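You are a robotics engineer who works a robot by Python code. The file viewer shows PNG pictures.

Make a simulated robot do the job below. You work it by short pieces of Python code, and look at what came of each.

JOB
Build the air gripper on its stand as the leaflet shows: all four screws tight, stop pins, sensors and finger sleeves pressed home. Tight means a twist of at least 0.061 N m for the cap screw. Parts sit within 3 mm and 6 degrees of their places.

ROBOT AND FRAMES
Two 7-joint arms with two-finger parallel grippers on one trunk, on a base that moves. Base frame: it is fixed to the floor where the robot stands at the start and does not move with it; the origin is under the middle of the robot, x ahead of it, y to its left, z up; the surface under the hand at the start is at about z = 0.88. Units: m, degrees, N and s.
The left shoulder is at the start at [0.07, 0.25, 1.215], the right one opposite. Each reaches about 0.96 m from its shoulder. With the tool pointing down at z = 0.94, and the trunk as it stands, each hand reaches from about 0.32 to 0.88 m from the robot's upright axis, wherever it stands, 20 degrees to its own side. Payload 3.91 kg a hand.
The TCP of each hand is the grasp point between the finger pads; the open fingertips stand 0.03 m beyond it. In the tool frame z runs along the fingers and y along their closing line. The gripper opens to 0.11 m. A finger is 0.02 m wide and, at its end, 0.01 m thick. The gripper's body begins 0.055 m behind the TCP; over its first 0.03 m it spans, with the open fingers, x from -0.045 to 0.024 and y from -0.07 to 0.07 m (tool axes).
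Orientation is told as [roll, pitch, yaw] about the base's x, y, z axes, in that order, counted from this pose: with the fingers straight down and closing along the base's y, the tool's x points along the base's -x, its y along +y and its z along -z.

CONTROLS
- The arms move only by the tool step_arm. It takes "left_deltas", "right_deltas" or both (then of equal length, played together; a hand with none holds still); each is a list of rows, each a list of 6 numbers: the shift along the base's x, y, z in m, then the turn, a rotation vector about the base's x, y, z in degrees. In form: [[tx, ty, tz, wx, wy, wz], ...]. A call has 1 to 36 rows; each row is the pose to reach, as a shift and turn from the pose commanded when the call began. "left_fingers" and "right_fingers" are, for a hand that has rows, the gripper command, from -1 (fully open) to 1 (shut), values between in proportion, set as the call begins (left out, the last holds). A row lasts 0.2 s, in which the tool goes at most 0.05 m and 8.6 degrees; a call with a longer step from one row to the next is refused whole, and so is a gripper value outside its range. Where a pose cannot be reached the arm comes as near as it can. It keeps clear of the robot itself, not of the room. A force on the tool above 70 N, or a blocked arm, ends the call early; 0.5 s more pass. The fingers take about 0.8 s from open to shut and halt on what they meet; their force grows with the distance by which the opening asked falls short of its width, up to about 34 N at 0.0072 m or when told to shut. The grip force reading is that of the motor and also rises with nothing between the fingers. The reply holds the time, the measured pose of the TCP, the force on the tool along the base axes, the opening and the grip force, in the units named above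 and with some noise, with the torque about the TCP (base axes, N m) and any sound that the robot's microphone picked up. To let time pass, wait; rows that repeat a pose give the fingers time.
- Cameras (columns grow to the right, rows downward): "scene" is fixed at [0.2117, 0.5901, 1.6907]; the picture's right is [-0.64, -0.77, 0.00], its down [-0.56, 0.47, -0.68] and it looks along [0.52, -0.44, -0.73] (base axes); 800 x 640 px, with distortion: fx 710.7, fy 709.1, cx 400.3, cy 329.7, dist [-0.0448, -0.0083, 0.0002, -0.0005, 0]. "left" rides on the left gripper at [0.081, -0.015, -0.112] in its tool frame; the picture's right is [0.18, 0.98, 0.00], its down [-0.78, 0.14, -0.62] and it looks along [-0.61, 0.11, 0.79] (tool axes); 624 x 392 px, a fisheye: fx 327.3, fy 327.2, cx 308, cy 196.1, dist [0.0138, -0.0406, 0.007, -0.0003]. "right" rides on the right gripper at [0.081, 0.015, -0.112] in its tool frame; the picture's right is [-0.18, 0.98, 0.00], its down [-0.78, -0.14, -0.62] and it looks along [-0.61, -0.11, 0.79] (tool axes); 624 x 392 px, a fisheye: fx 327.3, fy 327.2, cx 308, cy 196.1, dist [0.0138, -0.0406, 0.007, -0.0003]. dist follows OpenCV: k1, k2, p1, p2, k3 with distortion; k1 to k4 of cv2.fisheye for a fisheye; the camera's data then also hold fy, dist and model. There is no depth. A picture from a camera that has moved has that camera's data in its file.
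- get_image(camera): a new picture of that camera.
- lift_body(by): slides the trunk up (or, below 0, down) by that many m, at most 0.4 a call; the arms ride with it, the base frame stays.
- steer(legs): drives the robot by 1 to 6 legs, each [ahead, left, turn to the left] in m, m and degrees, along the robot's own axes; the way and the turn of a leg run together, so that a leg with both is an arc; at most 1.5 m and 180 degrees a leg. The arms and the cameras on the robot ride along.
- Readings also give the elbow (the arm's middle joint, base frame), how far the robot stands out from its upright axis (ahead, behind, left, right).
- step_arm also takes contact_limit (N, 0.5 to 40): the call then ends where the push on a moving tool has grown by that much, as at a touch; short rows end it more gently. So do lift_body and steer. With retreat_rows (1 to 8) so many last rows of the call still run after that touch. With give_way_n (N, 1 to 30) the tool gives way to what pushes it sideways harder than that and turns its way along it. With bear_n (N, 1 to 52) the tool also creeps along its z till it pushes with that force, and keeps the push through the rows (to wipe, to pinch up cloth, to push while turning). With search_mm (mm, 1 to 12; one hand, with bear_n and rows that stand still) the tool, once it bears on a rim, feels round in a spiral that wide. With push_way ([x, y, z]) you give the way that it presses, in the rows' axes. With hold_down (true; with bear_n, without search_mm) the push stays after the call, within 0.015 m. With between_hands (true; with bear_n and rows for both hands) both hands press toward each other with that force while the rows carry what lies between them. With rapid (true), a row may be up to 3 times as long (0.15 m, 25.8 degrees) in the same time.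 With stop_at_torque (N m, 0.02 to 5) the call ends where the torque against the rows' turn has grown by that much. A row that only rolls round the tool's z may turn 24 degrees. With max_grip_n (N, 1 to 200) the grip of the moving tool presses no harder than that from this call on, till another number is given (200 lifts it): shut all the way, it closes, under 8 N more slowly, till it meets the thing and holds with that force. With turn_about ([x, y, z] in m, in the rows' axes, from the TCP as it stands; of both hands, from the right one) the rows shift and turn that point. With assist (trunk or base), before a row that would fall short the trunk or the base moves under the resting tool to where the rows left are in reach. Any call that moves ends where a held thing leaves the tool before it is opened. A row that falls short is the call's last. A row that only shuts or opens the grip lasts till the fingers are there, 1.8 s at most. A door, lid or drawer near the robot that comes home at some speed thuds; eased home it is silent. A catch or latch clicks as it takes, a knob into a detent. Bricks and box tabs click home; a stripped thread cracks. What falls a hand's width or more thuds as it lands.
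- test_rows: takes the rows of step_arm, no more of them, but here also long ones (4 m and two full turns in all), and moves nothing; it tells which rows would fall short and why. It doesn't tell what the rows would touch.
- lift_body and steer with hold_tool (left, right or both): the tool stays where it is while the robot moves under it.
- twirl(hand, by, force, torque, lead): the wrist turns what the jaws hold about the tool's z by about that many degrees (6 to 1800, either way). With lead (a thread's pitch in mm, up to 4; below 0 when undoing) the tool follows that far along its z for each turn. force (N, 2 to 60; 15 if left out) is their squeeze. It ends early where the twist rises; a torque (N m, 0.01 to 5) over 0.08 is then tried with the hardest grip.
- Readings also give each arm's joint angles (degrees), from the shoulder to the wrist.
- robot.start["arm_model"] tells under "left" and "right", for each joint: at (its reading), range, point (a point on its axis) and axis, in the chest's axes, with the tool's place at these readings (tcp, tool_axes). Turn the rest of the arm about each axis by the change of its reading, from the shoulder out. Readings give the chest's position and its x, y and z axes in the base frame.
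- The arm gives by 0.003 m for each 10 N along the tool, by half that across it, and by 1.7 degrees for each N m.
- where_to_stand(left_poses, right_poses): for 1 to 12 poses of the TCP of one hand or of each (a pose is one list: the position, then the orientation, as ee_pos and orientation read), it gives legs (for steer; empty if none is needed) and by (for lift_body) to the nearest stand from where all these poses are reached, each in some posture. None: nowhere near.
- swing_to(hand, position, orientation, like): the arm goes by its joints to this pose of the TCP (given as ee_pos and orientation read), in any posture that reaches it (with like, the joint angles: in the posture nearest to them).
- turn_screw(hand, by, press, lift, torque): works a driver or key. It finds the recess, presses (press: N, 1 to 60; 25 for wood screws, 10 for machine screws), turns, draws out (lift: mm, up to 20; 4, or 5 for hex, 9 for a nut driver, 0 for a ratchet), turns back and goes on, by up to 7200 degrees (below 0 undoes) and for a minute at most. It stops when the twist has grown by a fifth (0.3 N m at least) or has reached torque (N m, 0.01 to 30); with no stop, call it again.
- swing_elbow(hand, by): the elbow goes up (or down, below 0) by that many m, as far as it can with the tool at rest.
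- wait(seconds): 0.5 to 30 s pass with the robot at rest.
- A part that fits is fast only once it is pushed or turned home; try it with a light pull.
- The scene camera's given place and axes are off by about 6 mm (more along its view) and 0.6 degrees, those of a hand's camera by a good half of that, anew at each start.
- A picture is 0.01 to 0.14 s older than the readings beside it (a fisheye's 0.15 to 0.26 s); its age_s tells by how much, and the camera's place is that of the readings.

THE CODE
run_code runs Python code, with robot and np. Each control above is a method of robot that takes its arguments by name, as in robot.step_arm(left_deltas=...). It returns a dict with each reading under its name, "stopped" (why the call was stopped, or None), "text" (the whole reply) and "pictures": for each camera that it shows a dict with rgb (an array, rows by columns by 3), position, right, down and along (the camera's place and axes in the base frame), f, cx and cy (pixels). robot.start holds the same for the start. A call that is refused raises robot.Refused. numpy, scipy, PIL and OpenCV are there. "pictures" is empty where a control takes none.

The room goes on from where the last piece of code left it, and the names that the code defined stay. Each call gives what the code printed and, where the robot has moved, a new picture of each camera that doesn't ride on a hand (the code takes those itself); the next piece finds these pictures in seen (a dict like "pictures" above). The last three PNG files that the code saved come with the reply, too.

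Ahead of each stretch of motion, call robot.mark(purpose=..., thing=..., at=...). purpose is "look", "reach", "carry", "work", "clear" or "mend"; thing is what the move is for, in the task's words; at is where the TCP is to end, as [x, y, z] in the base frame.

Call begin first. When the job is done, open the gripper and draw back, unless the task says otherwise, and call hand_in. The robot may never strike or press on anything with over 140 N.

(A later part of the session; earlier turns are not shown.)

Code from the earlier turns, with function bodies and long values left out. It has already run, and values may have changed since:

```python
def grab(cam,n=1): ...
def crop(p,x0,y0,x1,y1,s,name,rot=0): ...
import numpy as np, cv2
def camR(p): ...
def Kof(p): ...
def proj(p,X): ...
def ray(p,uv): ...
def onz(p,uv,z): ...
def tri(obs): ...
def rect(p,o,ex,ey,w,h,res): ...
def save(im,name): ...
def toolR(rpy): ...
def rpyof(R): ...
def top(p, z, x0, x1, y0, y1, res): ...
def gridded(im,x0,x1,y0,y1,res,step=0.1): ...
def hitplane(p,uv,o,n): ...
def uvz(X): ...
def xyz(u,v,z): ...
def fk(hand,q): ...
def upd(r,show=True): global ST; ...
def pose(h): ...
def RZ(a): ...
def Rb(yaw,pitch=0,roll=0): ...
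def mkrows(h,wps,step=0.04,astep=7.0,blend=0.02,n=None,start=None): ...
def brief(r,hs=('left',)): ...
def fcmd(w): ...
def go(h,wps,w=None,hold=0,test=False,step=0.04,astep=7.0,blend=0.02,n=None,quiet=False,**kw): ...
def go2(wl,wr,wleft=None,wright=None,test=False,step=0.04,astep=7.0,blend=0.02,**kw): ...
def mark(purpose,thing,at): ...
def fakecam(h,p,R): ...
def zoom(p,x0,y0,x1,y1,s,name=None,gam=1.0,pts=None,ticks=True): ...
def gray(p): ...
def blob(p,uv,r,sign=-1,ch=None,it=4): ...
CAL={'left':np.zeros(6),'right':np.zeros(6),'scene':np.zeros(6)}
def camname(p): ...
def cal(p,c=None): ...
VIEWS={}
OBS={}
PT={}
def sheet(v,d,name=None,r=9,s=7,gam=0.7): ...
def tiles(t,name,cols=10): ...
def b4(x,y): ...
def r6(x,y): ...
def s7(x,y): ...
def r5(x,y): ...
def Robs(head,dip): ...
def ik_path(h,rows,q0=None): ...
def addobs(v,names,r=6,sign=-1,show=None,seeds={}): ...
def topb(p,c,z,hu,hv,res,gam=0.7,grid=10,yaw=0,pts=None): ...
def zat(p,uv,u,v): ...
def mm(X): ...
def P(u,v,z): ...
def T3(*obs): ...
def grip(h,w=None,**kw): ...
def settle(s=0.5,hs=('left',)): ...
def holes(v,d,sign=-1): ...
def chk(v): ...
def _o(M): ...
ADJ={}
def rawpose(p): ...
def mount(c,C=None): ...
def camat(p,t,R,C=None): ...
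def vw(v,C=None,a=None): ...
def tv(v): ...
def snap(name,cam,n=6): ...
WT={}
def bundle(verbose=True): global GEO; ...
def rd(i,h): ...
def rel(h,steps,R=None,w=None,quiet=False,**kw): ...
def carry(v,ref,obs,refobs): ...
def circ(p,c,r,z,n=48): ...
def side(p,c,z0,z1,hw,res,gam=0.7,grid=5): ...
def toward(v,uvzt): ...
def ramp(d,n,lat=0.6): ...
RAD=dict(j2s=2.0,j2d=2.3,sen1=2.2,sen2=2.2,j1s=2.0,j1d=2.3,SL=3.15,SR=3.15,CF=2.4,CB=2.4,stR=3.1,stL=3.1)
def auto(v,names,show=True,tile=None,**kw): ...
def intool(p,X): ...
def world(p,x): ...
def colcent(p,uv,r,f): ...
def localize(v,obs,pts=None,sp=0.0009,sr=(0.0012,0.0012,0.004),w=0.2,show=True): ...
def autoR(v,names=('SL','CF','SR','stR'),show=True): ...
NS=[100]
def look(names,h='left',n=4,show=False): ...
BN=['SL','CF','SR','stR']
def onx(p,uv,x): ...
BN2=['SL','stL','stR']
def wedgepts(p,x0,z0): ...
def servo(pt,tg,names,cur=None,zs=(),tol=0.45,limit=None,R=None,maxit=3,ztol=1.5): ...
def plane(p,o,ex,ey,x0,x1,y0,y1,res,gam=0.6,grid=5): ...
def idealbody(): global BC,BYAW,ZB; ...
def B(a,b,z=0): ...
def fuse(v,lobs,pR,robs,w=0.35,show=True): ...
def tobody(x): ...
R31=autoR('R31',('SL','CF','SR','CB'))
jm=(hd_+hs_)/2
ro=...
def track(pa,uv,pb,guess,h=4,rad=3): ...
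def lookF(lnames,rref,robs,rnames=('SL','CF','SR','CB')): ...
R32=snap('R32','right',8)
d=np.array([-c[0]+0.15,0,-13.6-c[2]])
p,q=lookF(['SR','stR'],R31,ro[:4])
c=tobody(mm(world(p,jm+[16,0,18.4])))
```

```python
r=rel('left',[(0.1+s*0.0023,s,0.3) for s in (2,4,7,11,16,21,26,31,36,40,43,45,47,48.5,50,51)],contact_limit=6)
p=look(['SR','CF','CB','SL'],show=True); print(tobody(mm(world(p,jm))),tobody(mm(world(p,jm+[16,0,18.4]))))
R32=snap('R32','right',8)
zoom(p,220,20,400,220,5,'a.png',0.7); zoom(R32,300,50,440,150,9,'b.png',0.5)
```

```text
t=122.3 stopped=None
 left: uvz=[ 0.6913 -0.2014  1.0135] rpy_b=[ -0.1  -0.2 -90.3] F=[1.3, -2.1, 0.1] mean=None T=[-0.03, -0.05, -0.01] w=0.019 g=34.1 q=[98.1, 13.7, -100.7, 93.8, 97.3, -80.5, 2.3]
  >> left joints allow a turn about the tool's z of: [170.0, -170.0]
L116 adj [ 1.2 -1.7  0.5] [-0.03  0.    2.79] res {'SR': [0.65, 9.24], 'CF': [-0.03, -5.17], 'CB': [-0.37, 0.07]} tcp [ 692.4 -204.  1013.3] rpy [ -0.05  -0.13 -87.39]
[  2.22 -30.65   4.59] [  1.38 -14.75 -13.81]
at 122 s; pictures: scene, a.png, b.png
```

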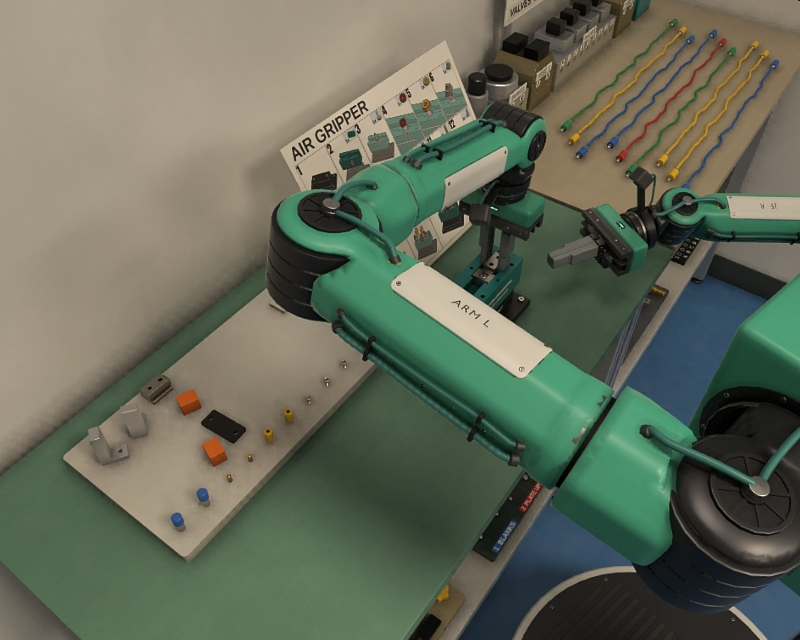

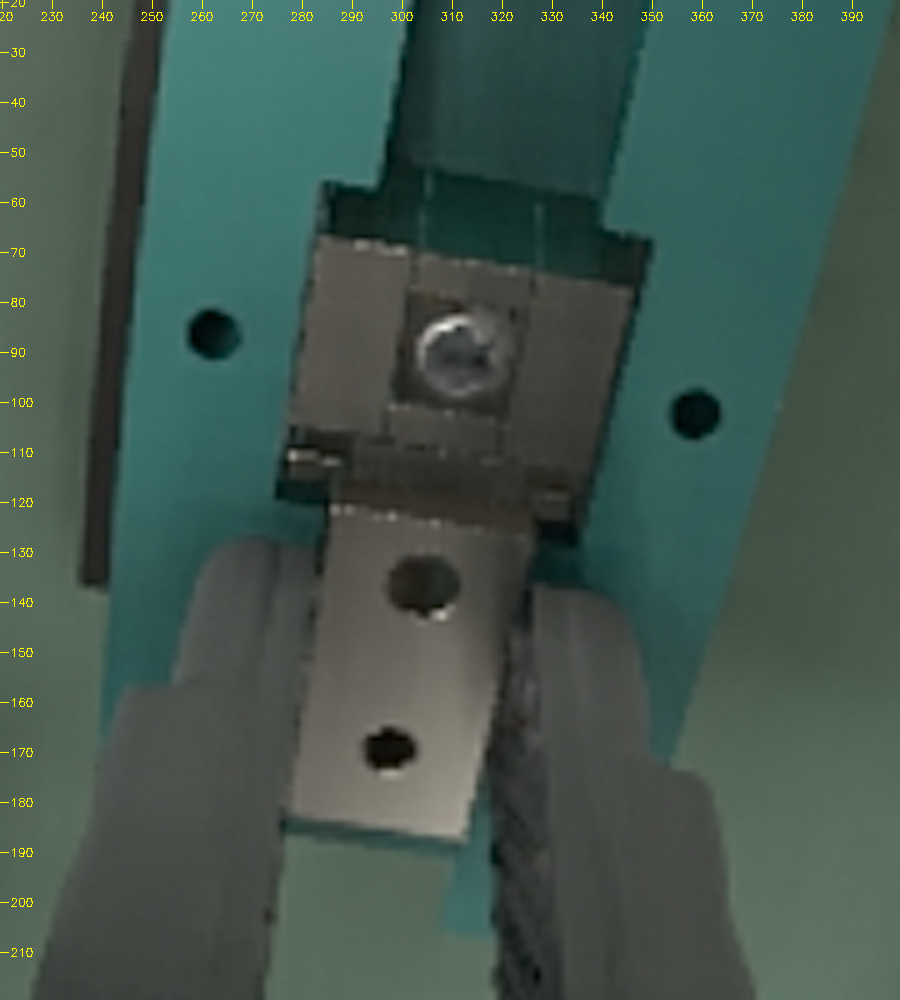

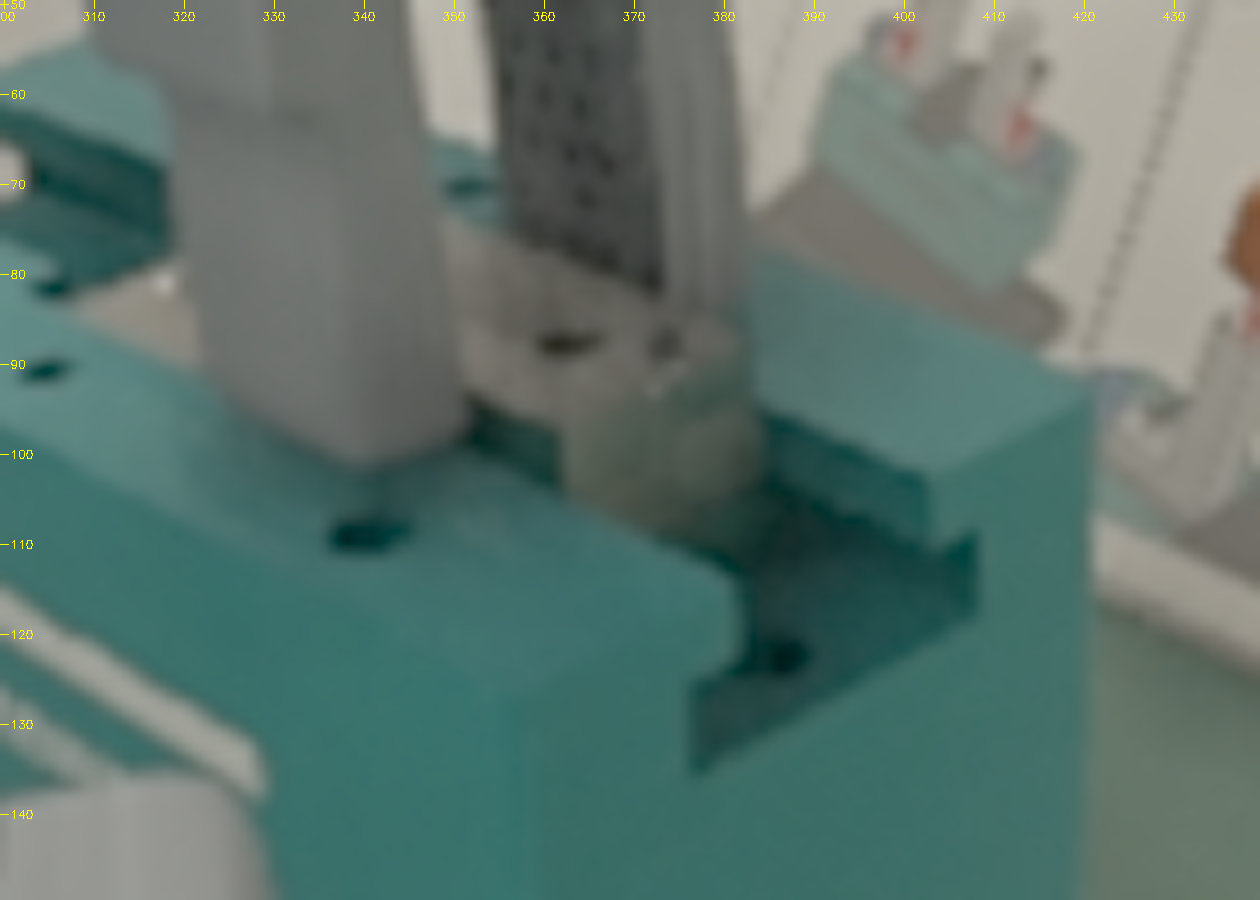

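```python
def findhole(p,uv,rp,search=8):
    g=gray(p); R=int(rp*1.6+2); yy,xx=np.mgrid[-R:R+1,-R:R+1]; m=np.hypot(xx,yy*1.1)
    k=(m<=rp*0.8)/np.sum(m<=rp*0.8)*1.0; ring=(m>rp*1.15+0.5)&(m<=R); k2=ring/ring.sum()
    a=cv2.filter2D(g,-1,k.astype(np.float32)); b_=cv2.filter2D(g,-1,k2.astype(np.float32)); sc=(b_-a)/(b_+8)
    x,y=int(round(uv[0])),int(round(uv[1])); x0,y0=max(0,x-search),max(0,y-search)
    w=sc[y0:y+search+1,x0:x+search+1]; j,i=np.unravel_index(np.argmax(w),w.shape)
    return np.array([x0+i,y0+j],float),w.max()
def auto(v,names,show=True,tile=None,**kw):
    ADJ.pop(v,None); p=vw(v); o={}
    for n in names:
        uv=proj(p,PT[n]); rp=RAD[n]/1000/np.linalg.norm(PT[n]-p['position'])*p['f']; rr=rp*1.35+1.8
        if not(rr<uv[0]<623-rr and rr<uv[1]<391-rr): continue
        u2,sc=findhole(p,uv,rp)
        if sc<0.15: print('  skip',n,round(sc,2)); continue
        o[n]=blob(p,u2,rr)
    if tile: tiles(sheet(v,o),tile,len(o))
    VIEWS[v]['obs']=o
    q=localize(v,o,show=show,**kw)
    e=np.abs(proj(q,np.array([PT[n] for n in o]))-np.array(list(o.values()))).max()
    if e>0.8 and not show: print('  ! residual',round(e,1),list(o))
    return q
p=auto(f'L{NS[0]}',['CF','CB']); print(tobody(mm(world(p,jm))),tobody(mm(world(p,jm+[16,0,18.4]))),tobody(mm(world(p,jm+[-19.5,0,0]))))
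print('rod',tobody(mm(onz(p,(311,90.5),0.9793))))
```

```text
L116 adj [-0.7 -0.3  1. ] [ 0.   -0.01 -0.29] res {'CF': [-0.05, -0.14], 'CB': [0.02, 0.15]} tcp [ 690.5 -202.7 1013.8] rpy [ -0.04  -0.1  -90.47]
[  0.21 -29.35   5.09] [  0.38 -13.35 -13.31] [  0.16 -48.85   5.19]
rod [-0.16  1.05 -1.51]
at 122 s; pictures: none, as the robot has not moved
```

```python
r=rel('left',[(0,-2.0,-0.3),(0,-2.0,-0.3)],quiet=True)
p=look(['CF','CB']); print(tobody(mm(world(p,jm))))
mark('clear','jaw',P(690.5,-204,1022))
r=rel('left',[(0,0,0),(0,0,0),(0,0,2),(0,0,8),(0,0,9)],w=0.031)
p=look(['CF','CB'],show=True); zoom(p,220,20,400,220,5,'a.png',0.7)
OBS['j1s']['L25']=blob(vw('L25'),(505.7,209.3),3.2); OBS['j1d']['L25']=blob(vw('L25'),(498.5,227.3),3.6)
for n in('j1s','j1d'): print(n,T3(*OBS[n].items()))
for v,uv in (('L2',(523,235)),('L1',(430,250))): print(v,mm(onz(vw(v),uv,0.8825)))
zoom(vw('L3'),380,0,560,250,4,'b.png',0.7)
zoom(vw('L2'),300,200,560,260,5,'c.png',0.7)
```

```text
[  0.21 -28.85   4.79]
t=124.2 stopped=None
 left: uvz=[ 0.6912 -0.2035  1.0224] rpy_b=[ -0.2  -0.1 -90.2] F=[-0.1, 0.2, 0.6] mean=None T=[0.01, -0.01, 0.0] w=0.031 g=0.0 q=[98.9, 13.4, -100.7, 93.5, 98.3, -80.8, 2.1]
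  >> left joints allow a turn about the tool's z of: [170.0, -170.0]
L118 adj [-0.9  0.4 -3. ] [-0.   -0.   -0.34] res {'CF': [0.12, -0.15], 'CB': [-0.15, 0.12]} tcp [ 690.2 -202.4 1019.1] rpy [ -0.13   0.15 -90.45]
j1s (array([980.5, 237.5, 914.3]), [[-0.1, -0.0], [0.2, -0.1], [0.1, -0.1], [0.4, -0.3]])
j1d (array([980. , 219. , 914.7]), [[0.0, -0.1], [0.1, 0.0], [0.2, 0.1]])
L2 [1052.8  515.6  882.5]
L1 [1063.9  517.7  882.5]
at 124 s; pictures: scene, a.png, b.png, c.png
```

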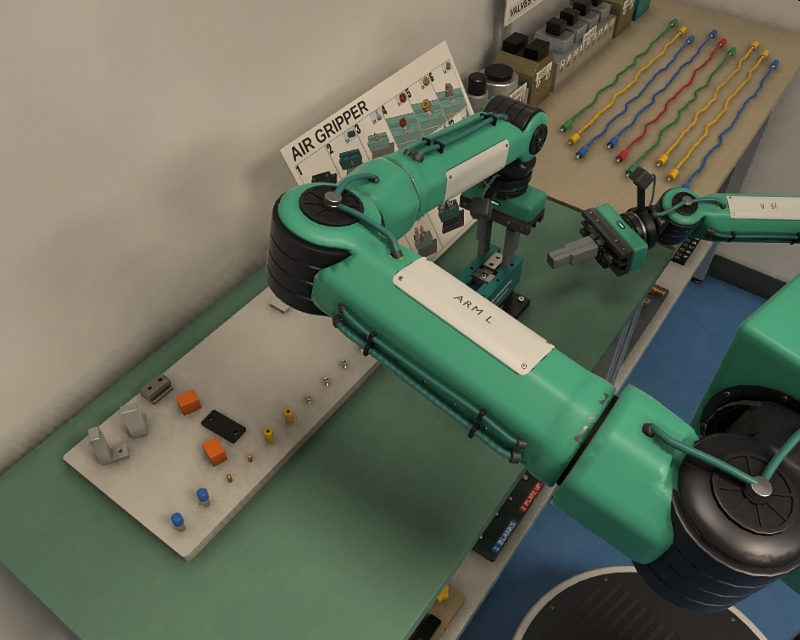

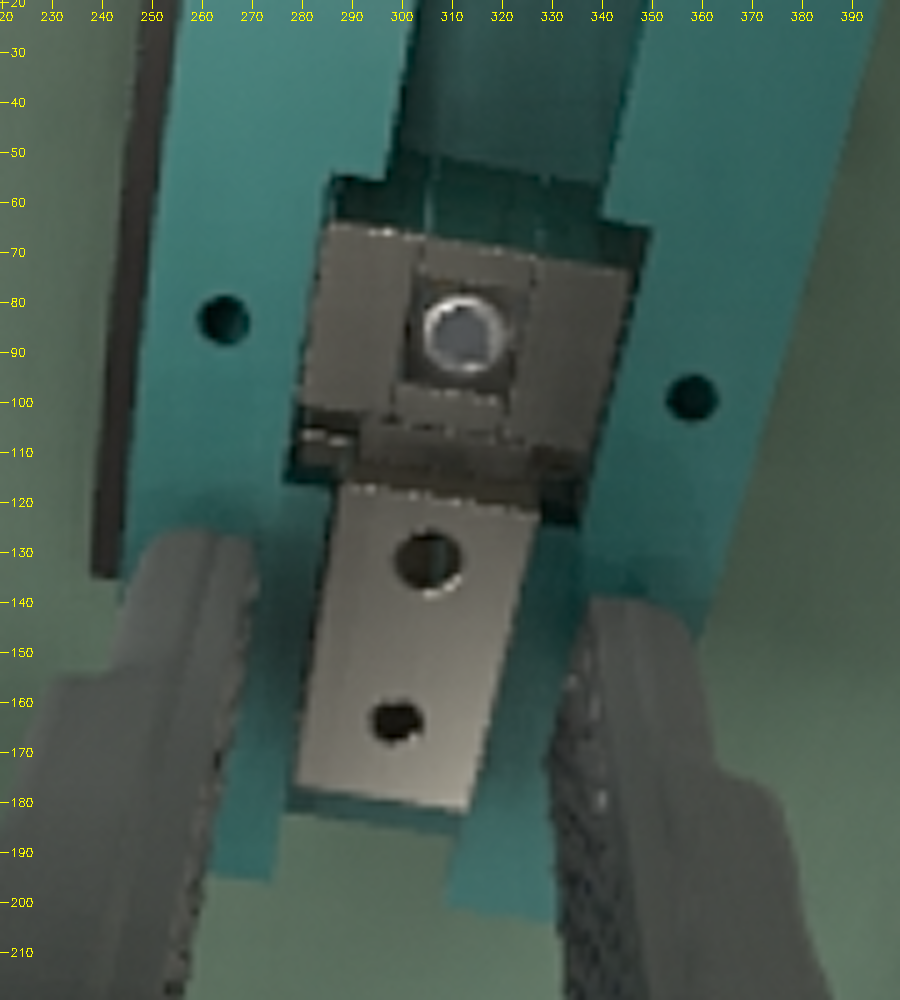

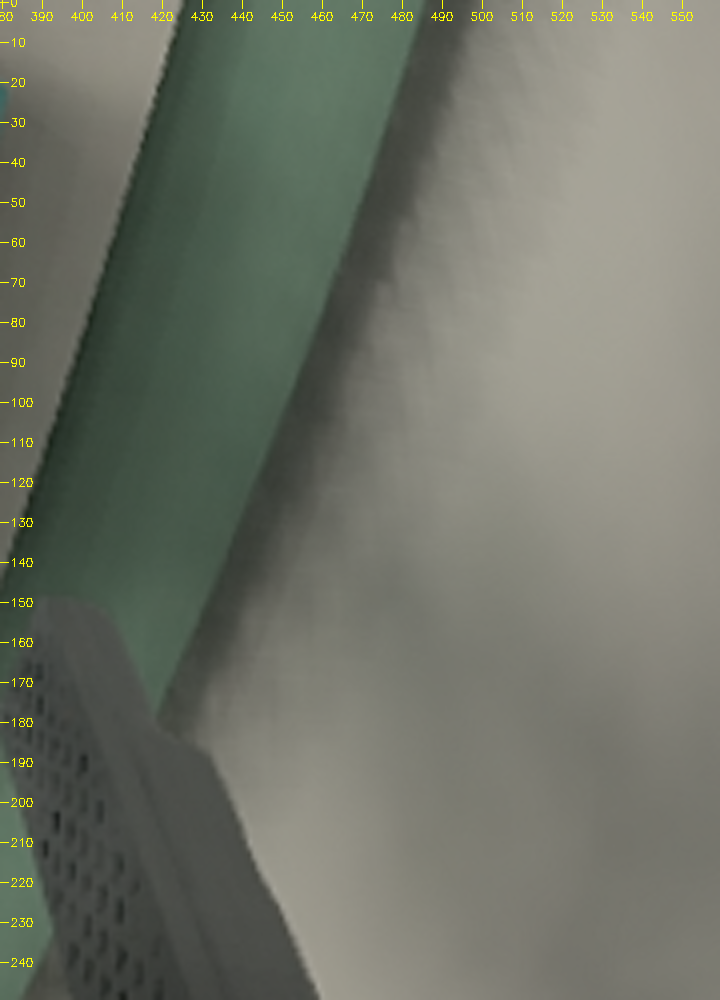

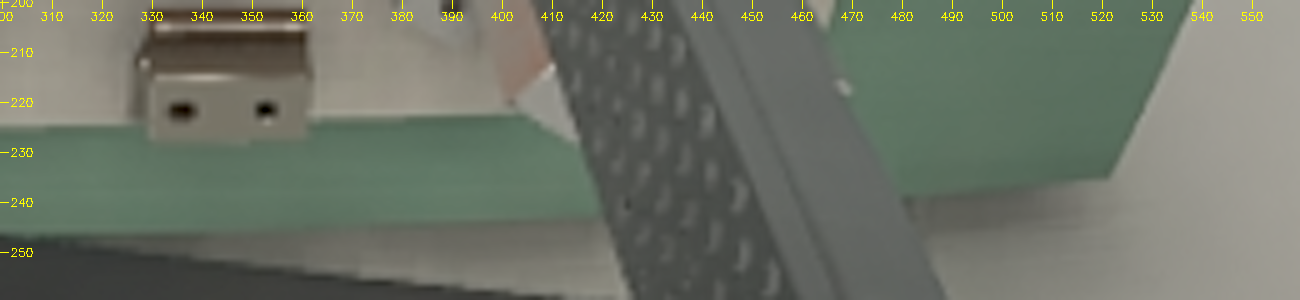

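```python
zoom(vw('L1'),450,85,624,135,7,'a.png',0.7)
for uv in ((470,103),(540,105.5),(615,113.5)): print('floor',mm(onz(vw('L1'),uv,0.0)))
print('floor L0',mm(onz(vw('L0'),(450,132),0.0)),mm(onz(vw('L0'),(600,142),0.0)))
q=tv('L30')
zoom(vw('L30'),0,190,624,392,2.2,'b.png',0.7)
for uv in ((43,214),(103,214),(77,262)): print(uv,onx(q,uv,0.024).round(1))
```

```text
floor [1078.1 1003.9    0. ]
floor [1063.  1441.5    0. ]
floor [1041.6 2158.6    0. ]
floor L0 [1075.6  965.4    0. ] [1096.4 2130.     0. ]
(43, 214) [ 24.  -71.8 -60.5]
(103, 214) [ 24.  -53.3 -55.9]
(77, 262) [ 24.  -52.8 -72. ]
at 124 s; pictures: a.png, b.png
```

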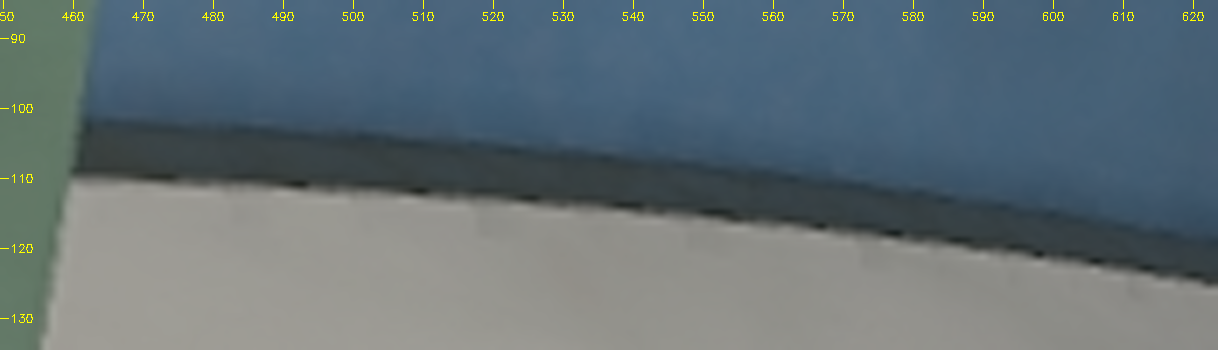

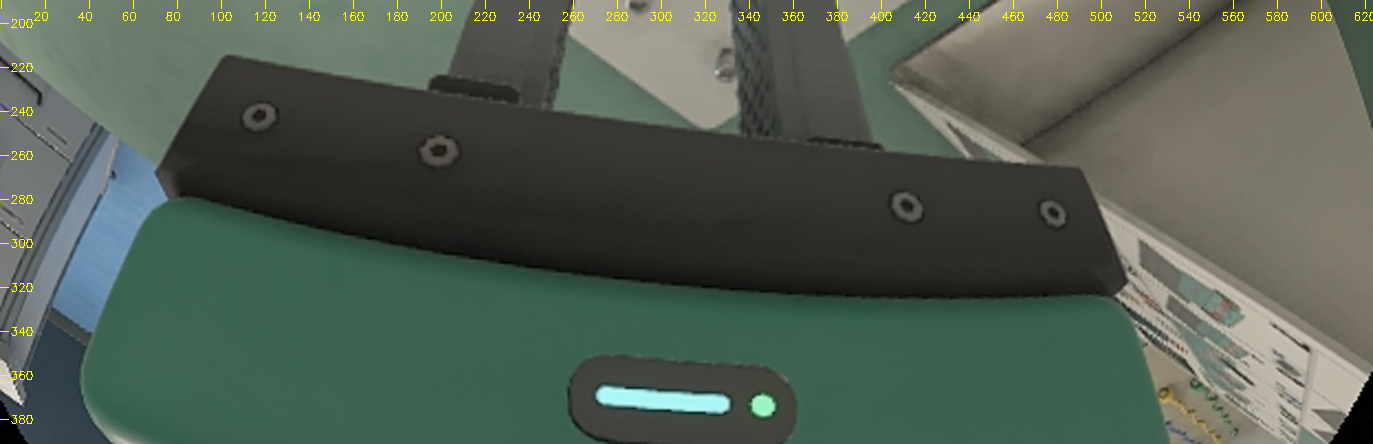

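```python
PT['j1s']=P(980.5,237.6,913.7); PT['j1d']=P(980.0,218.7,913.7)
tg=P(980.2,228.2,966)
mark('reach','jaw',tg)
wp=[(P(695,-190,1050),None),(P(790,50,1045),None),(P(968,218,1005),Rb(-91.3)),(tg,None)]
go('left',wp,test=True)
r=go('left',wp,hold=1,step=0.042)
L33=snap('L33','left'); L33=auto('L33',['j1s','j1d'])
zoom(L33,0,0,624,260,2.4,'a.png',0.8,pts=list(VIEWS['L33']['obs'].values()))
save(topb(L33,(980.25,228.15),913.7,30,22,0.07,0.7,5,yaw=-91.3),'b.png')
```

```text
16 rows; every row is in reach
t=128.4 stopped=None
 left: uvz=[0.982  0.2269 0.9645] rpy_b=[  0.    0.3 -91.4] F=[0.4, 0.1, -0.3] mean=None T=[0.0, -0.01, 0.0] w=0.031 g=0.0 q=[92.3, 44.3, -104.1, 58.0, 97.8, -80.2, -64.8]
  >> left joints allow a turn about the tool's z of: [100.0, -240.0]
L33 adj [-2.1  1.5 -0.8] [ 0.01  0.01 -0.12] res {'j1s': [0.13, 0.01], 'j1d': [-0.17, -0.05]} tcp [980.1 229.4 964.5] rpy [  0.06   0.26 -91.39]
at 128 s; pictures: scene, a.png, b.png
```

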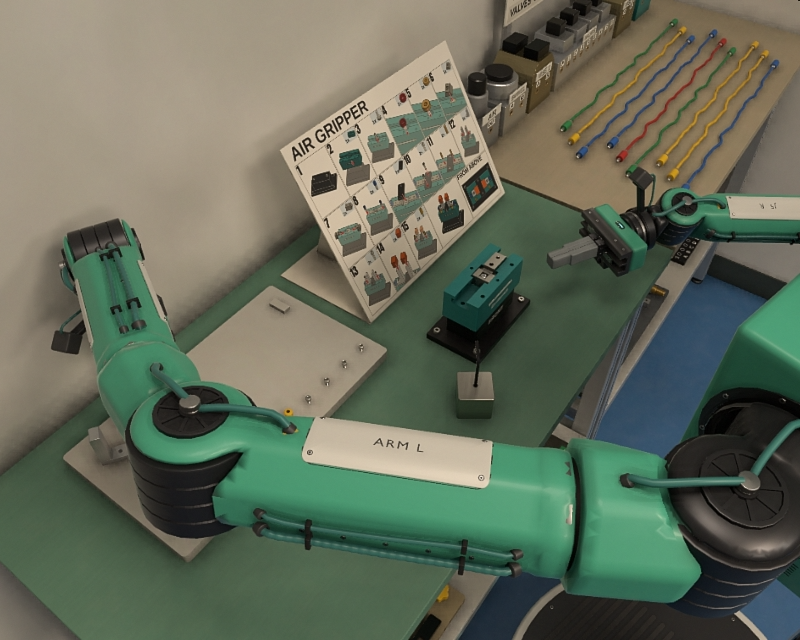

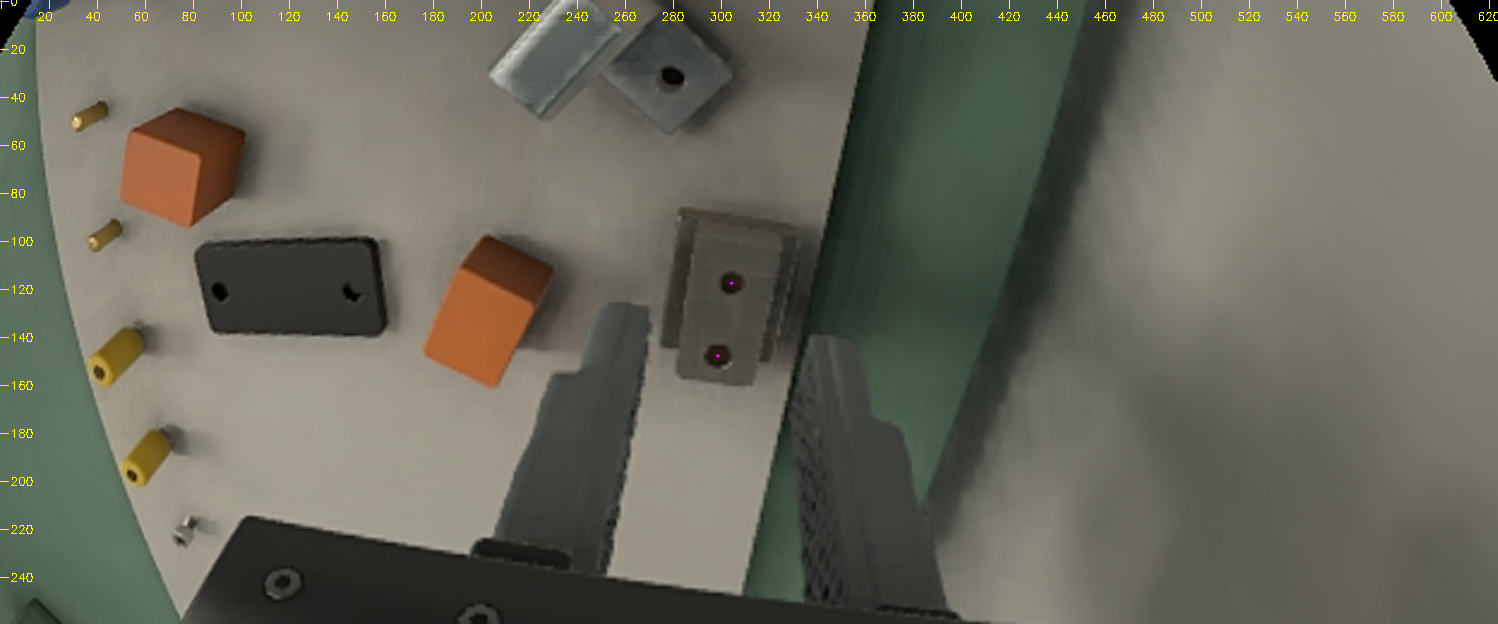

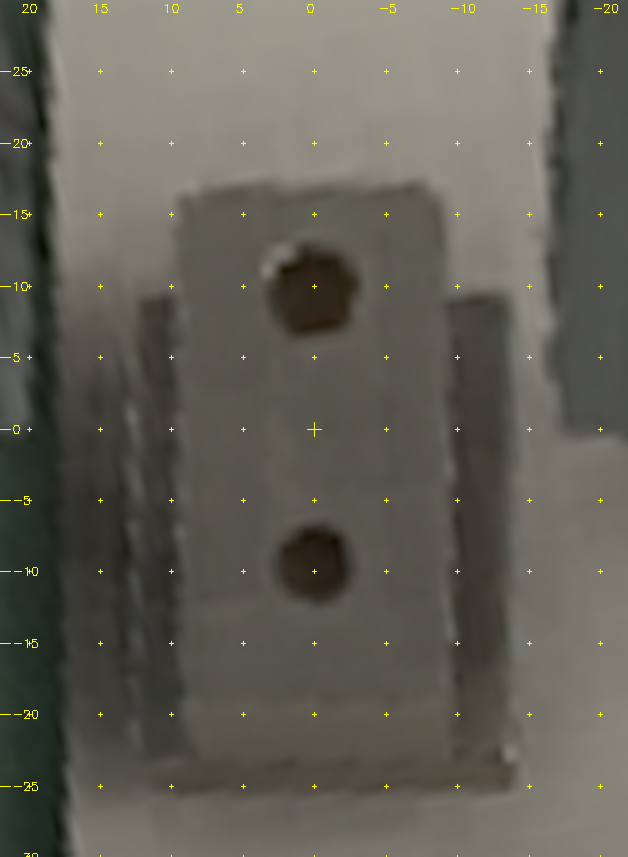

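```python
L33=auto('L33',['j1s','j1d','sen1','sen2'],tile='b.png')
for n,uv in VIEWS['L33']['obs'].items(): OBS[n]['L33']=uv
WT['j1s']=WT['j1d']=0.25
sv={n:PT[n].copy() for n in ('stL','stR')}
bundle(0); idealbody(); PT['stL']=P(*B(0,58.35,-14.3)); PT['stR']=P(*B(0,-58.35,-14.3))
print(mm(PT['j1s']),mm(PT['j1d']),mm(PT['j2s']),CAL['left'][:3]*1000,np.degrees(CAL['left'][3:]))
jc1=(mm(PT['j1s'])+mm(PT['j1d']))/2; JN=['j1s','j1d','sen1','sen2']
p=servo(np.array([0,0,27.5]),jc1[:2],JN,vw('L33'),zs=(jc1[2],),R=Rb(-91.0),tol=0.9,ztol=0.5,maxit=2)
print(intool(p,PT['j1d']),intool(p,PT['j1s']),list(VIEWS[f'L{NS[0]}']['obs']))
```

```text
L33 adj [-2.2  3.   2.3] [-0.01  0.11  0.16] res {'j1s': [0.2, 0.17], 'j1d': [-0.14, -0.48], 'sen1': [-0.29, 0.02], 'sen2': [0.08, 0.17]} tcp [980.  230.8 967.6] rpy [ -0.04   0.25 -91.11]
body [ 690.5 -174.2] 980.76 -0.17 sens 41.98297694579057 cov 22.475999456565432 [ 690.6 -232.5  966.5]
[980.3 237.2 914.8] [980.  218.5 915. ] [828.   58.3 913.7] [-0.1137  4.019   3.0066] [0.4602 0.0277 0.2965]
 step [  0.1  -1.8 -24.4] -> [979.  224.6 914.2] [  0.2   -0.03 -90.92] F [-0.1, 0.1, -0.5] 
 step [1.1 3.2 0.7] -> [979.7 225.7 914.3] [  0.34  -0.08 -90.9 ] F [-0.4, 0.2, -0.6] 
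[-7.25  0.37 26.77] [11.49  0.4  27.03] ['j1s', 'j1d', 'sen1', 'sen2']
at 131 s; pictures: scene, b.png
```

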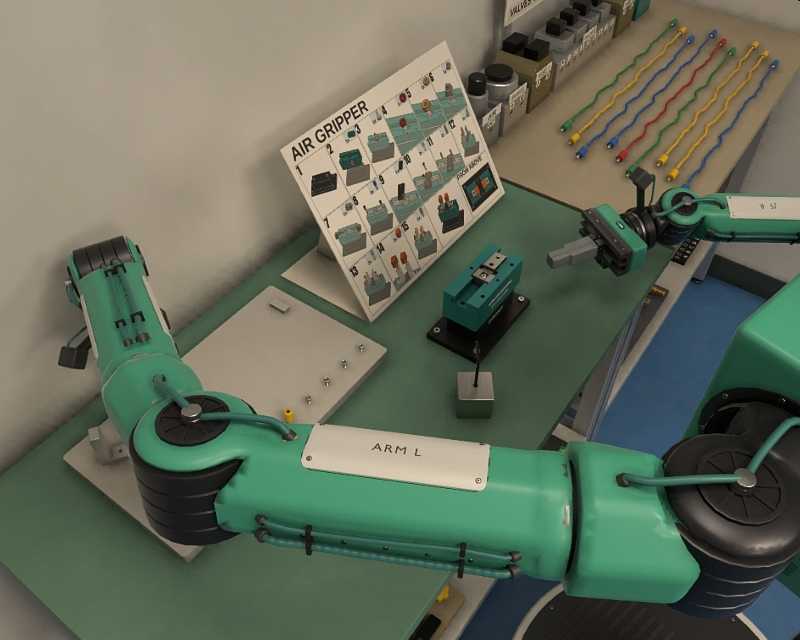

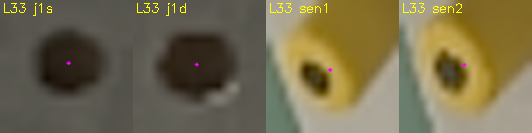

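```python
def sendot(p,uv):
    im=p['f32']; g=im[...,0]; rp=2.2/1000/0.2*327
    x,y=int(round(uv[0])),int(round(uv[1])); k=cv2.GaussianBlur(g,(0,0),1.0)-cv2.GaussianBlur(g,(0,0),2.6)
    yel=cv2.GaussianBlur(im[...,0]-im[...,2],(0,0),3.5)
    w=(k*np.clip(yel,0,None))[max(0,y-6):y+7,max(0,x-6):x+7]; j,i=np.unravel_index(np.argmin(w),w.shape)
    return blob(p,(max(0,x-6)+i,max(0,y-6)+j),3.6,ch=g)
t=[]
for n in ('sen1','sen2'):
    OBS[n]['L33']=sendot(vw('L33'),OBS[n]['L33']); t+=sheet('L33',{n:OBS[n]['L33']})
bundle(0); idealbody(); PT['stL']=P(*B(0,58.35,-14.3)); PT['stR']=P(*B(0,-58.35,-14.3))
print(mm(PT['j1s']),mm(PT['j1d']),mm(PT['j2s']),CAL['left'][:3]*1000,np.degrees(CAL['left'][3:]),mm(ADJ['L33'][:3]))
v=f'L{NS[0]}'; o=VIEWS[v]['obs']
for n in ('sen1','sen2'):
    o[n]=sendot(vw(v),o[n]); t+=sheet(v,{n:o[n]})
p=localize(v,o); tiles(t,'b.png',4)
print(intool(p,PT['j1d']),intool(p,PT['j1s']),mm(pose('left')[0]))
```

```text
body [ 690.46 -174.18] 980.85 -0.15 sens 41.94615050893468 cov 22.46394312786873 [ 690.5 -232.5  966.5]
[980.7 237.3 914.3] [980.4 218.5 914.5] [828.   58.3 913.8] [-0.2894  3.8757  2.9975] [ 0.4084 -0.0273  0.2896] [-1.7  1.4  0.1]
L120 adj [-0.7 -3.   0.2] [ 0.02 -0.01 -0.01] res {'j1s': [0.09, 0.07], 'j1d': [-0.12, -0.02], 'sen1': [0.27, -0.17], 'sen2': [-0.23, 0.11]} tcp [980.  226.3 942.2] rpy [  0.31  -0.06 -90.83]
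[-7.73  0.43 27.68] [11.02  0.46 27.84] [981.1 228.7 941.9]
at 131 s; pictures: b.png
```

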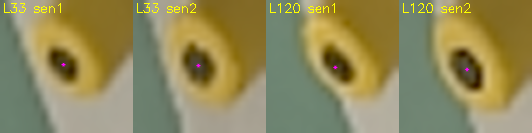

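```python
r=grip('left',max_grip_n=200)
assert 0.017<r['left_width']<0.021
Lg=snap('Lg','left'); a=zoom(Lg,250,100,350,200,7,None,0.7)
tg=P(*B(0,91.5-1.6,4.9+27.85))
mark('carry','jaw',tg)
r=go('left',[(P(978,226,990),None),(P(800,70,1045),None),(P(694,-72,1045),Rb(-89.9)),(P(690.8,-80,1022),None),(tg,None)],hold=2,step=0.042)
L34=snap('L34','left'); R34=snap('R34','right',10)
save(np.hstack([a,zoom(L34,250,100,350,200,7,None,0.7)]),'c.png')
zoom(L34,150,0,450,260,4,'a.png',0.7); zoom(R34,220,10,330,100,11,'b.png',0.55)
```

```text
t=131.4 stopped=None
 left: uvz=[0.9809 0.2288 0.9418] rpy_b=[  0.2  -0.2 -90.9] F=[0.0, 0.2, 0.0] mean=[0.08, -0.15, -0.04] T=[-0.01, -0.03, -0.04] w=0.0189 g=33.5 q=[89.9, 44.4, -103.5, 57.6, 97.3, -78.1, -64.6]
  >> left joints allow a turn about the tool's z of: [100.0, -240.0]
t=135.1 stopped=None
 left: uvz=[ 0.6916 -0.0835  1.0142] rpy_b=[  0.1   0.  -89.8] F=[-0.6, -0.3, -1.4] mean=[-0.02, -0.07, -1.55] T=[0.0, 0.01, 0.02] w=0.0189 g=33.9 q=[99.8, 30.4, -102.5, 108.8, 95.4, -80.0, 0.9]
  >> left joints allow a turn about the tool's z of: [170.0, -170.0]
at 135 s; pictures: scene, c.png, a.png, b.png
```

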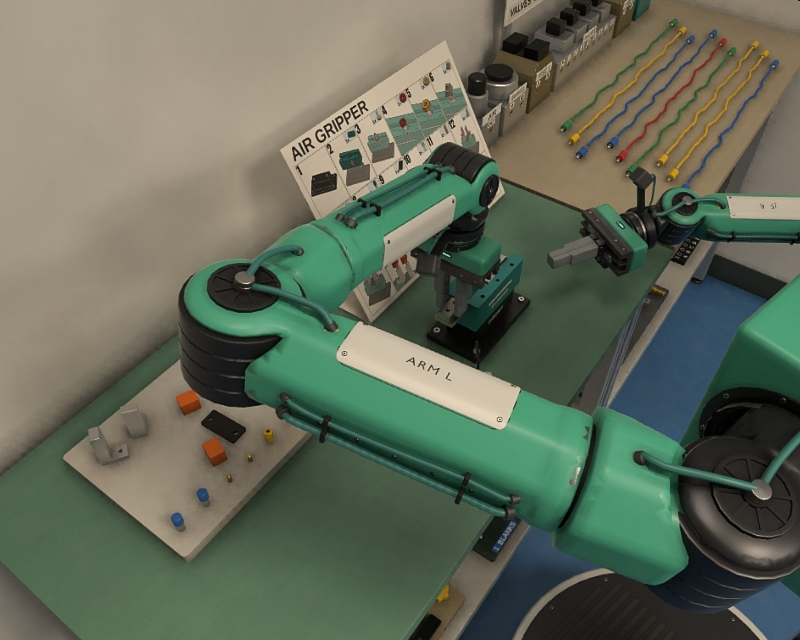

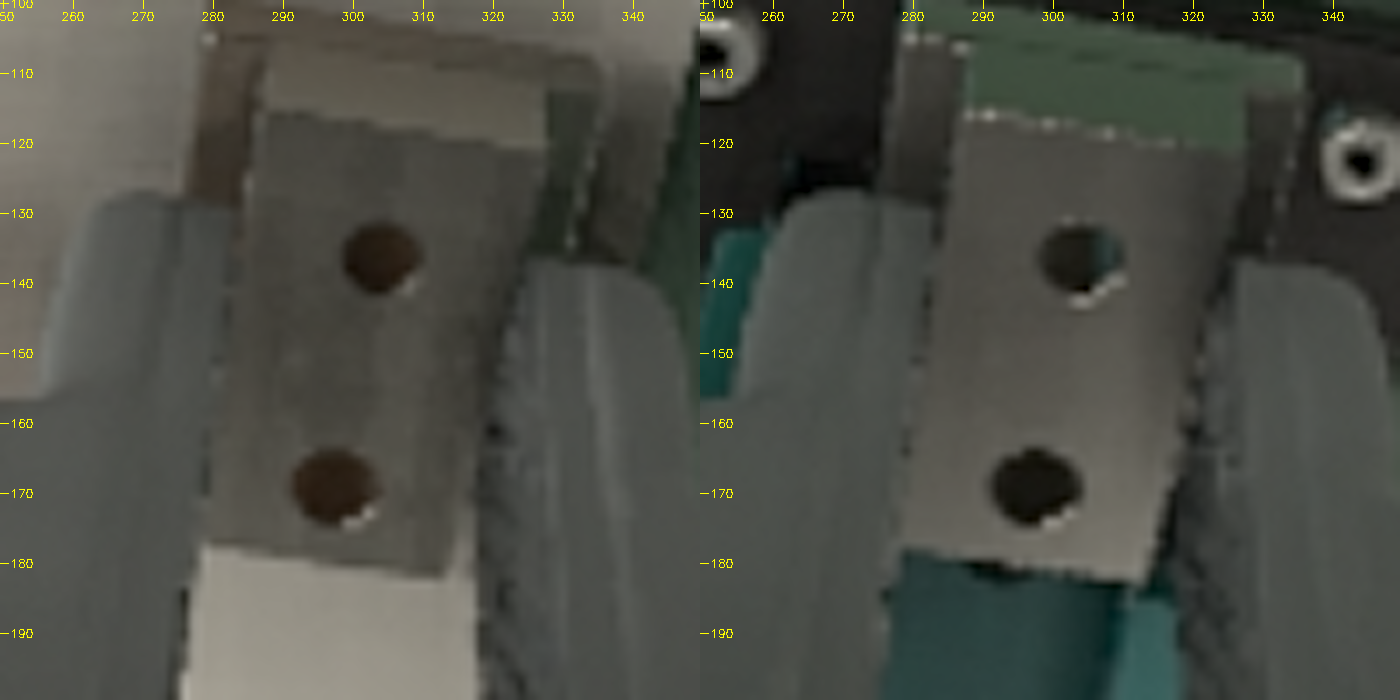

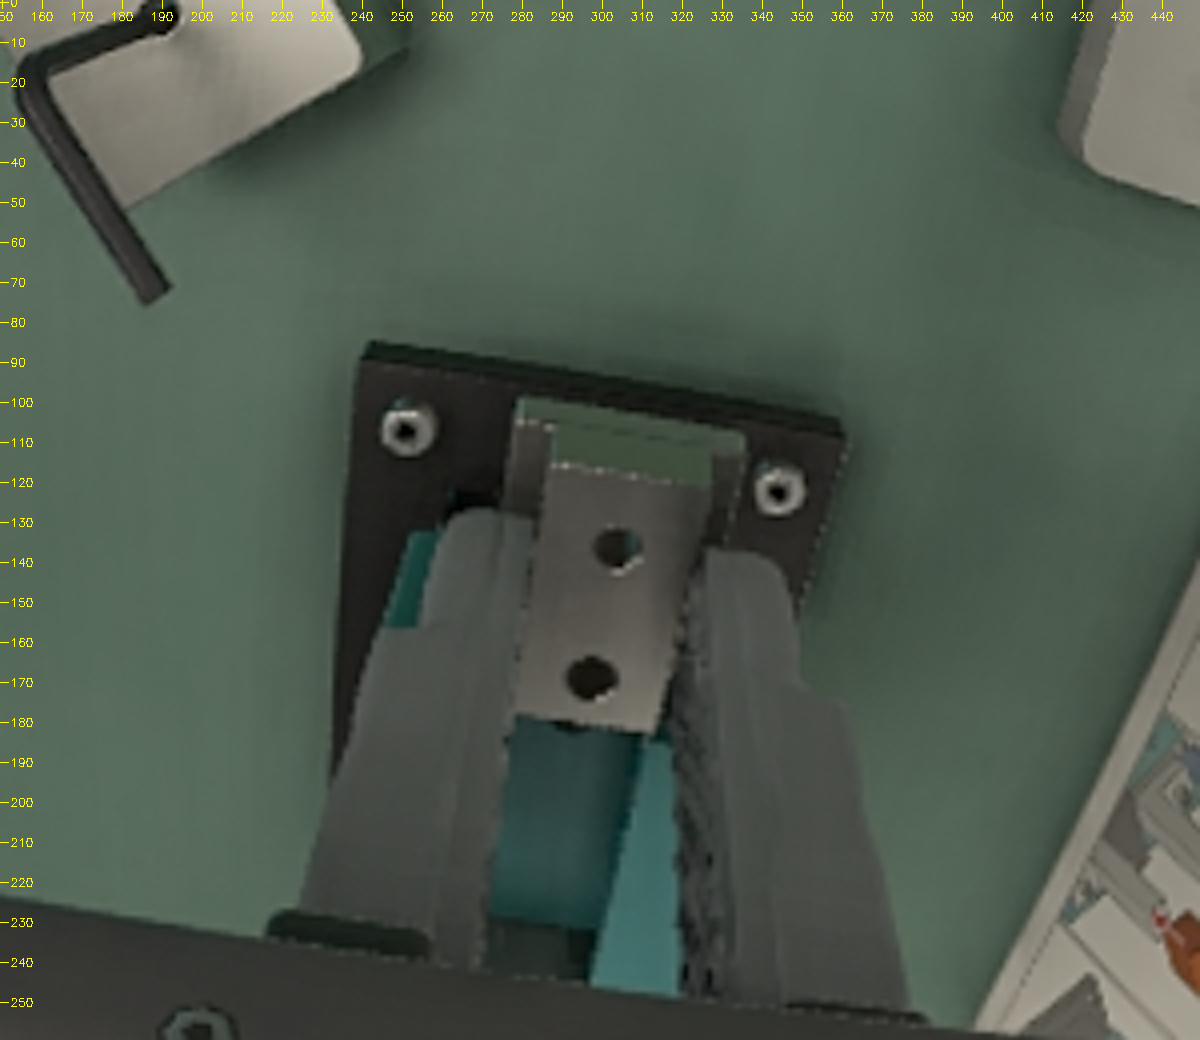

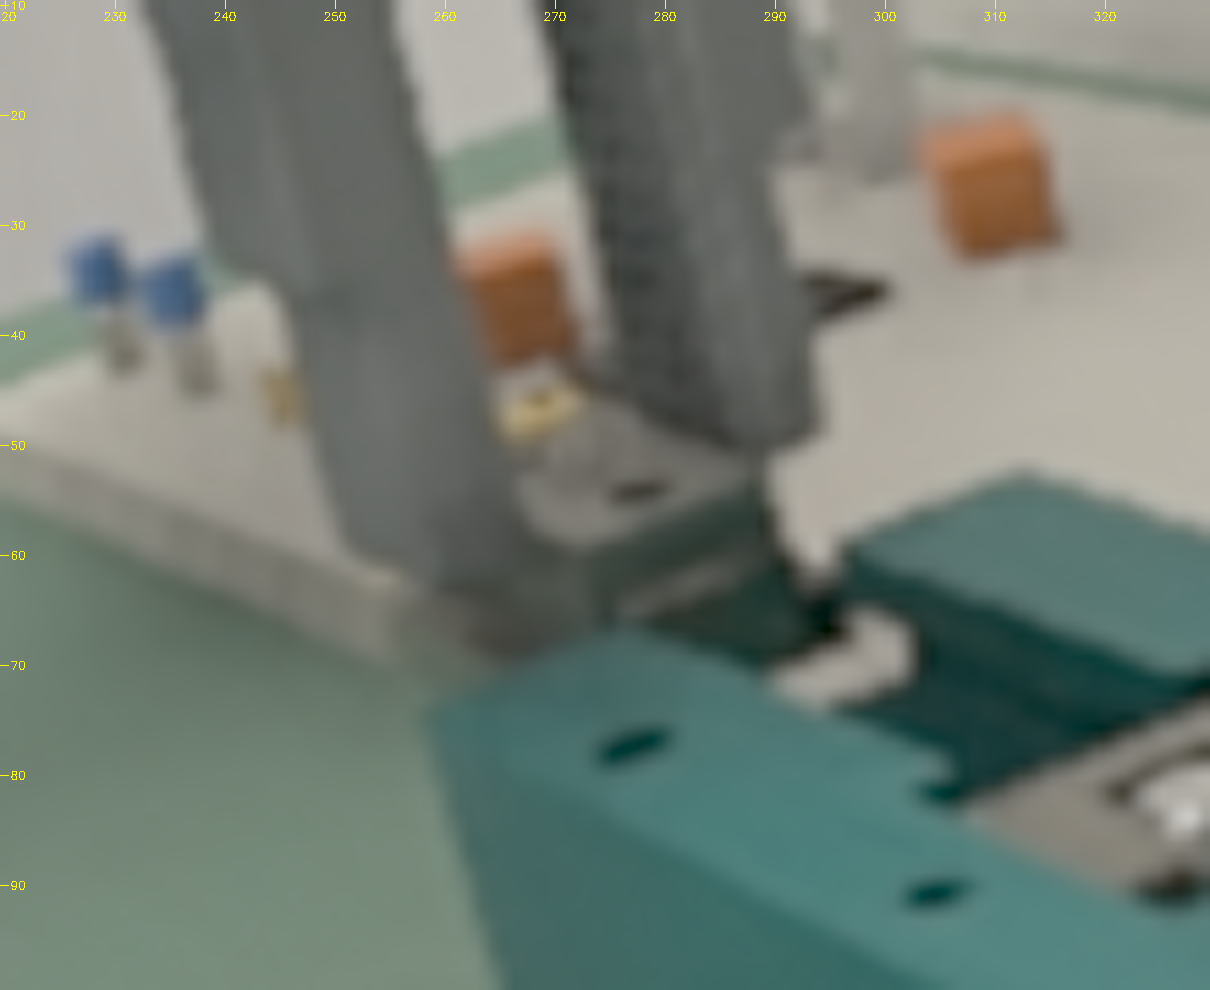

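```python
RAD.update(boltFL=1.9,boltBL=1.9)
def boltc(p,uv):
    g=gray(p); rp=4.9/1000/np.linalg.norm(PT['boltFL']-p['position'])*327
    k=cv2.GaussianBlur(g,(0,0),1.0)-cv2.GaussianBlur(g,(0,0),rp*0.6); k=k*(cv2.GaussianBlur(g,(0,0),rp*0.6))
    x,y=int(round(uv[0])),int(round(uv[1])); x0,y0=max(0,x-4),max(0,y-4); w=k[y0:y+5,x0:x+5]; j,i=np.unravel_index(np.argmin(w),w.shape)
    return blob(p,(x0+i,y0+j),rp*0.62)
for v,n,names in (('L27','boltBL',BN2),('L109','boltBL',BN2),('L22','boltFL',BN),('L24','boltFL',BN+['CB'])):
    q=auto(v,names,show=False); uv=boltc(q,proj(q,PT[n])); print(v,n,uv,mm(onz(q,uv,PT[n][2])),mm(PT[n]))
R34=autoR('R34',('SL','CF','SR','CB'))
lo={n:boltc(L34,uv) for n,uv in (('boltFL',(251,107)),('boltBL',(344,122.3)))}
L34=localize('L34',lo)
hs_=onz(tv('L34'),(303.9,136.3),0.0280)*1000; hd_=onz(tv('L34'),(297.3,168.9),0.0280)*1000; jm=(hd_+hs_)/2; print(hs_,hd_)
print([ (onz(tv('L34'),uv,0.028)*1000-jm).round(1) for uv in ((278.5,177.5),(313.3,182.5),(286.7,115.3),(327.3,121))])
ro=[(hd_,(277.5,54.2)),(jm+[-16.1,-9.5,0],(272.3,59)),(jm+[-16.1,9.5,0],(288.7,51.7))]
print('L only',tobody(mm(world(L34,jm))))
L34=fuse('L34',lo,R34,ro); print('fused',tobody(mm(world(L34,jm))),tobody(mm(world(L34,jm+[-16,0,18.4]))))
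lip=np.array([P(*B(9.9,b_,0)) for b_ in range(20,66,5)]+[P(*B(9.9,b_,-6)) for b_ in range(20,66,5)])
zoom(L34,260,160,330,250,10,'a.png',0.7,pts=proj(L34,lip))
zoom(R34,240,35,310,85,16,'b.png',0.55,pts=proj(R34,np.array([world(L34,a) for a,_ in ro]+[world(L34,jm+[-16,14.2,18.4]),world(L34,jm+[-16,14.2,11.7]),world(L34,jm+[19.4,-14.2,11.7]),world(L34,[9.6,-9.5,29.6]),world(L34,[-9.6,9.5,29.6])])))
```

```text
L27 boltBL [368.7567   8.8217] [ 726.4 -106.1  895.7] [ 726.6 -106.1  895.7]
L109 boltBL [374.5834   6.1169] [ 726.1 -106.2  895.7] [ 726.6 -106.1  895.7]
L22 boltFL [404.6824  63.1459] [ 654.6 -106.2  896. ] [ 654.3 -106.   896. ]
L24 boltFL [405.0703  61.1429] [ 654.4 -105.9  896. ] [ 654.3 -106.   896. ]
R34 adj [-1.5  0.3 -1.2] [-0.01  0.   -0.08] res {'SL': [0.13, 0.06], 'CF': [-0.12, 0.03], 'SR': [-0.19, 0.0], 'CB': [0.21, -0.05]} tcp [ 606.1 -275.1  991.2] rpy [  -0.88   84.04 -123.73]
L34 adj [-0.8 -0.5  1.8] [-0.01  0.01 -0.1 ] res {'boltFL': [-0.15, -0.04], 'boltBL': [0.11, 0.08]} tcp [ 690.8  -84.1 1015.5] rpy [  0.01  -0.07 -89.83]
[ 8.7606  0.0462 28.    ] [-10.0852   0.0049  28.    ]
[array([-16.4,  -8.7,   0. ]), array([-16.3,   9.5,   0. ]), array([18.8, -9.6,  0. ]), array([19.3,  9.2,  0. ])]
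L only [ 0.11 89.38  6.65]
L34 fused adj [-0.8 -0.9  1. ] tcp [ 690.8  -84.5 1014.7] rpy [  0.01  -0.06 -89.82] [[[-0.3, -0.1], [0.2, 0.1]], [[-0.3, -0.1], [-0.5, -0.2], [0.6, 0.1]]]
fused [ 0.21 89.08  5.85] [  0.25  72.98 -12.55]
at 135 s; pictures: a.png, b.png
```

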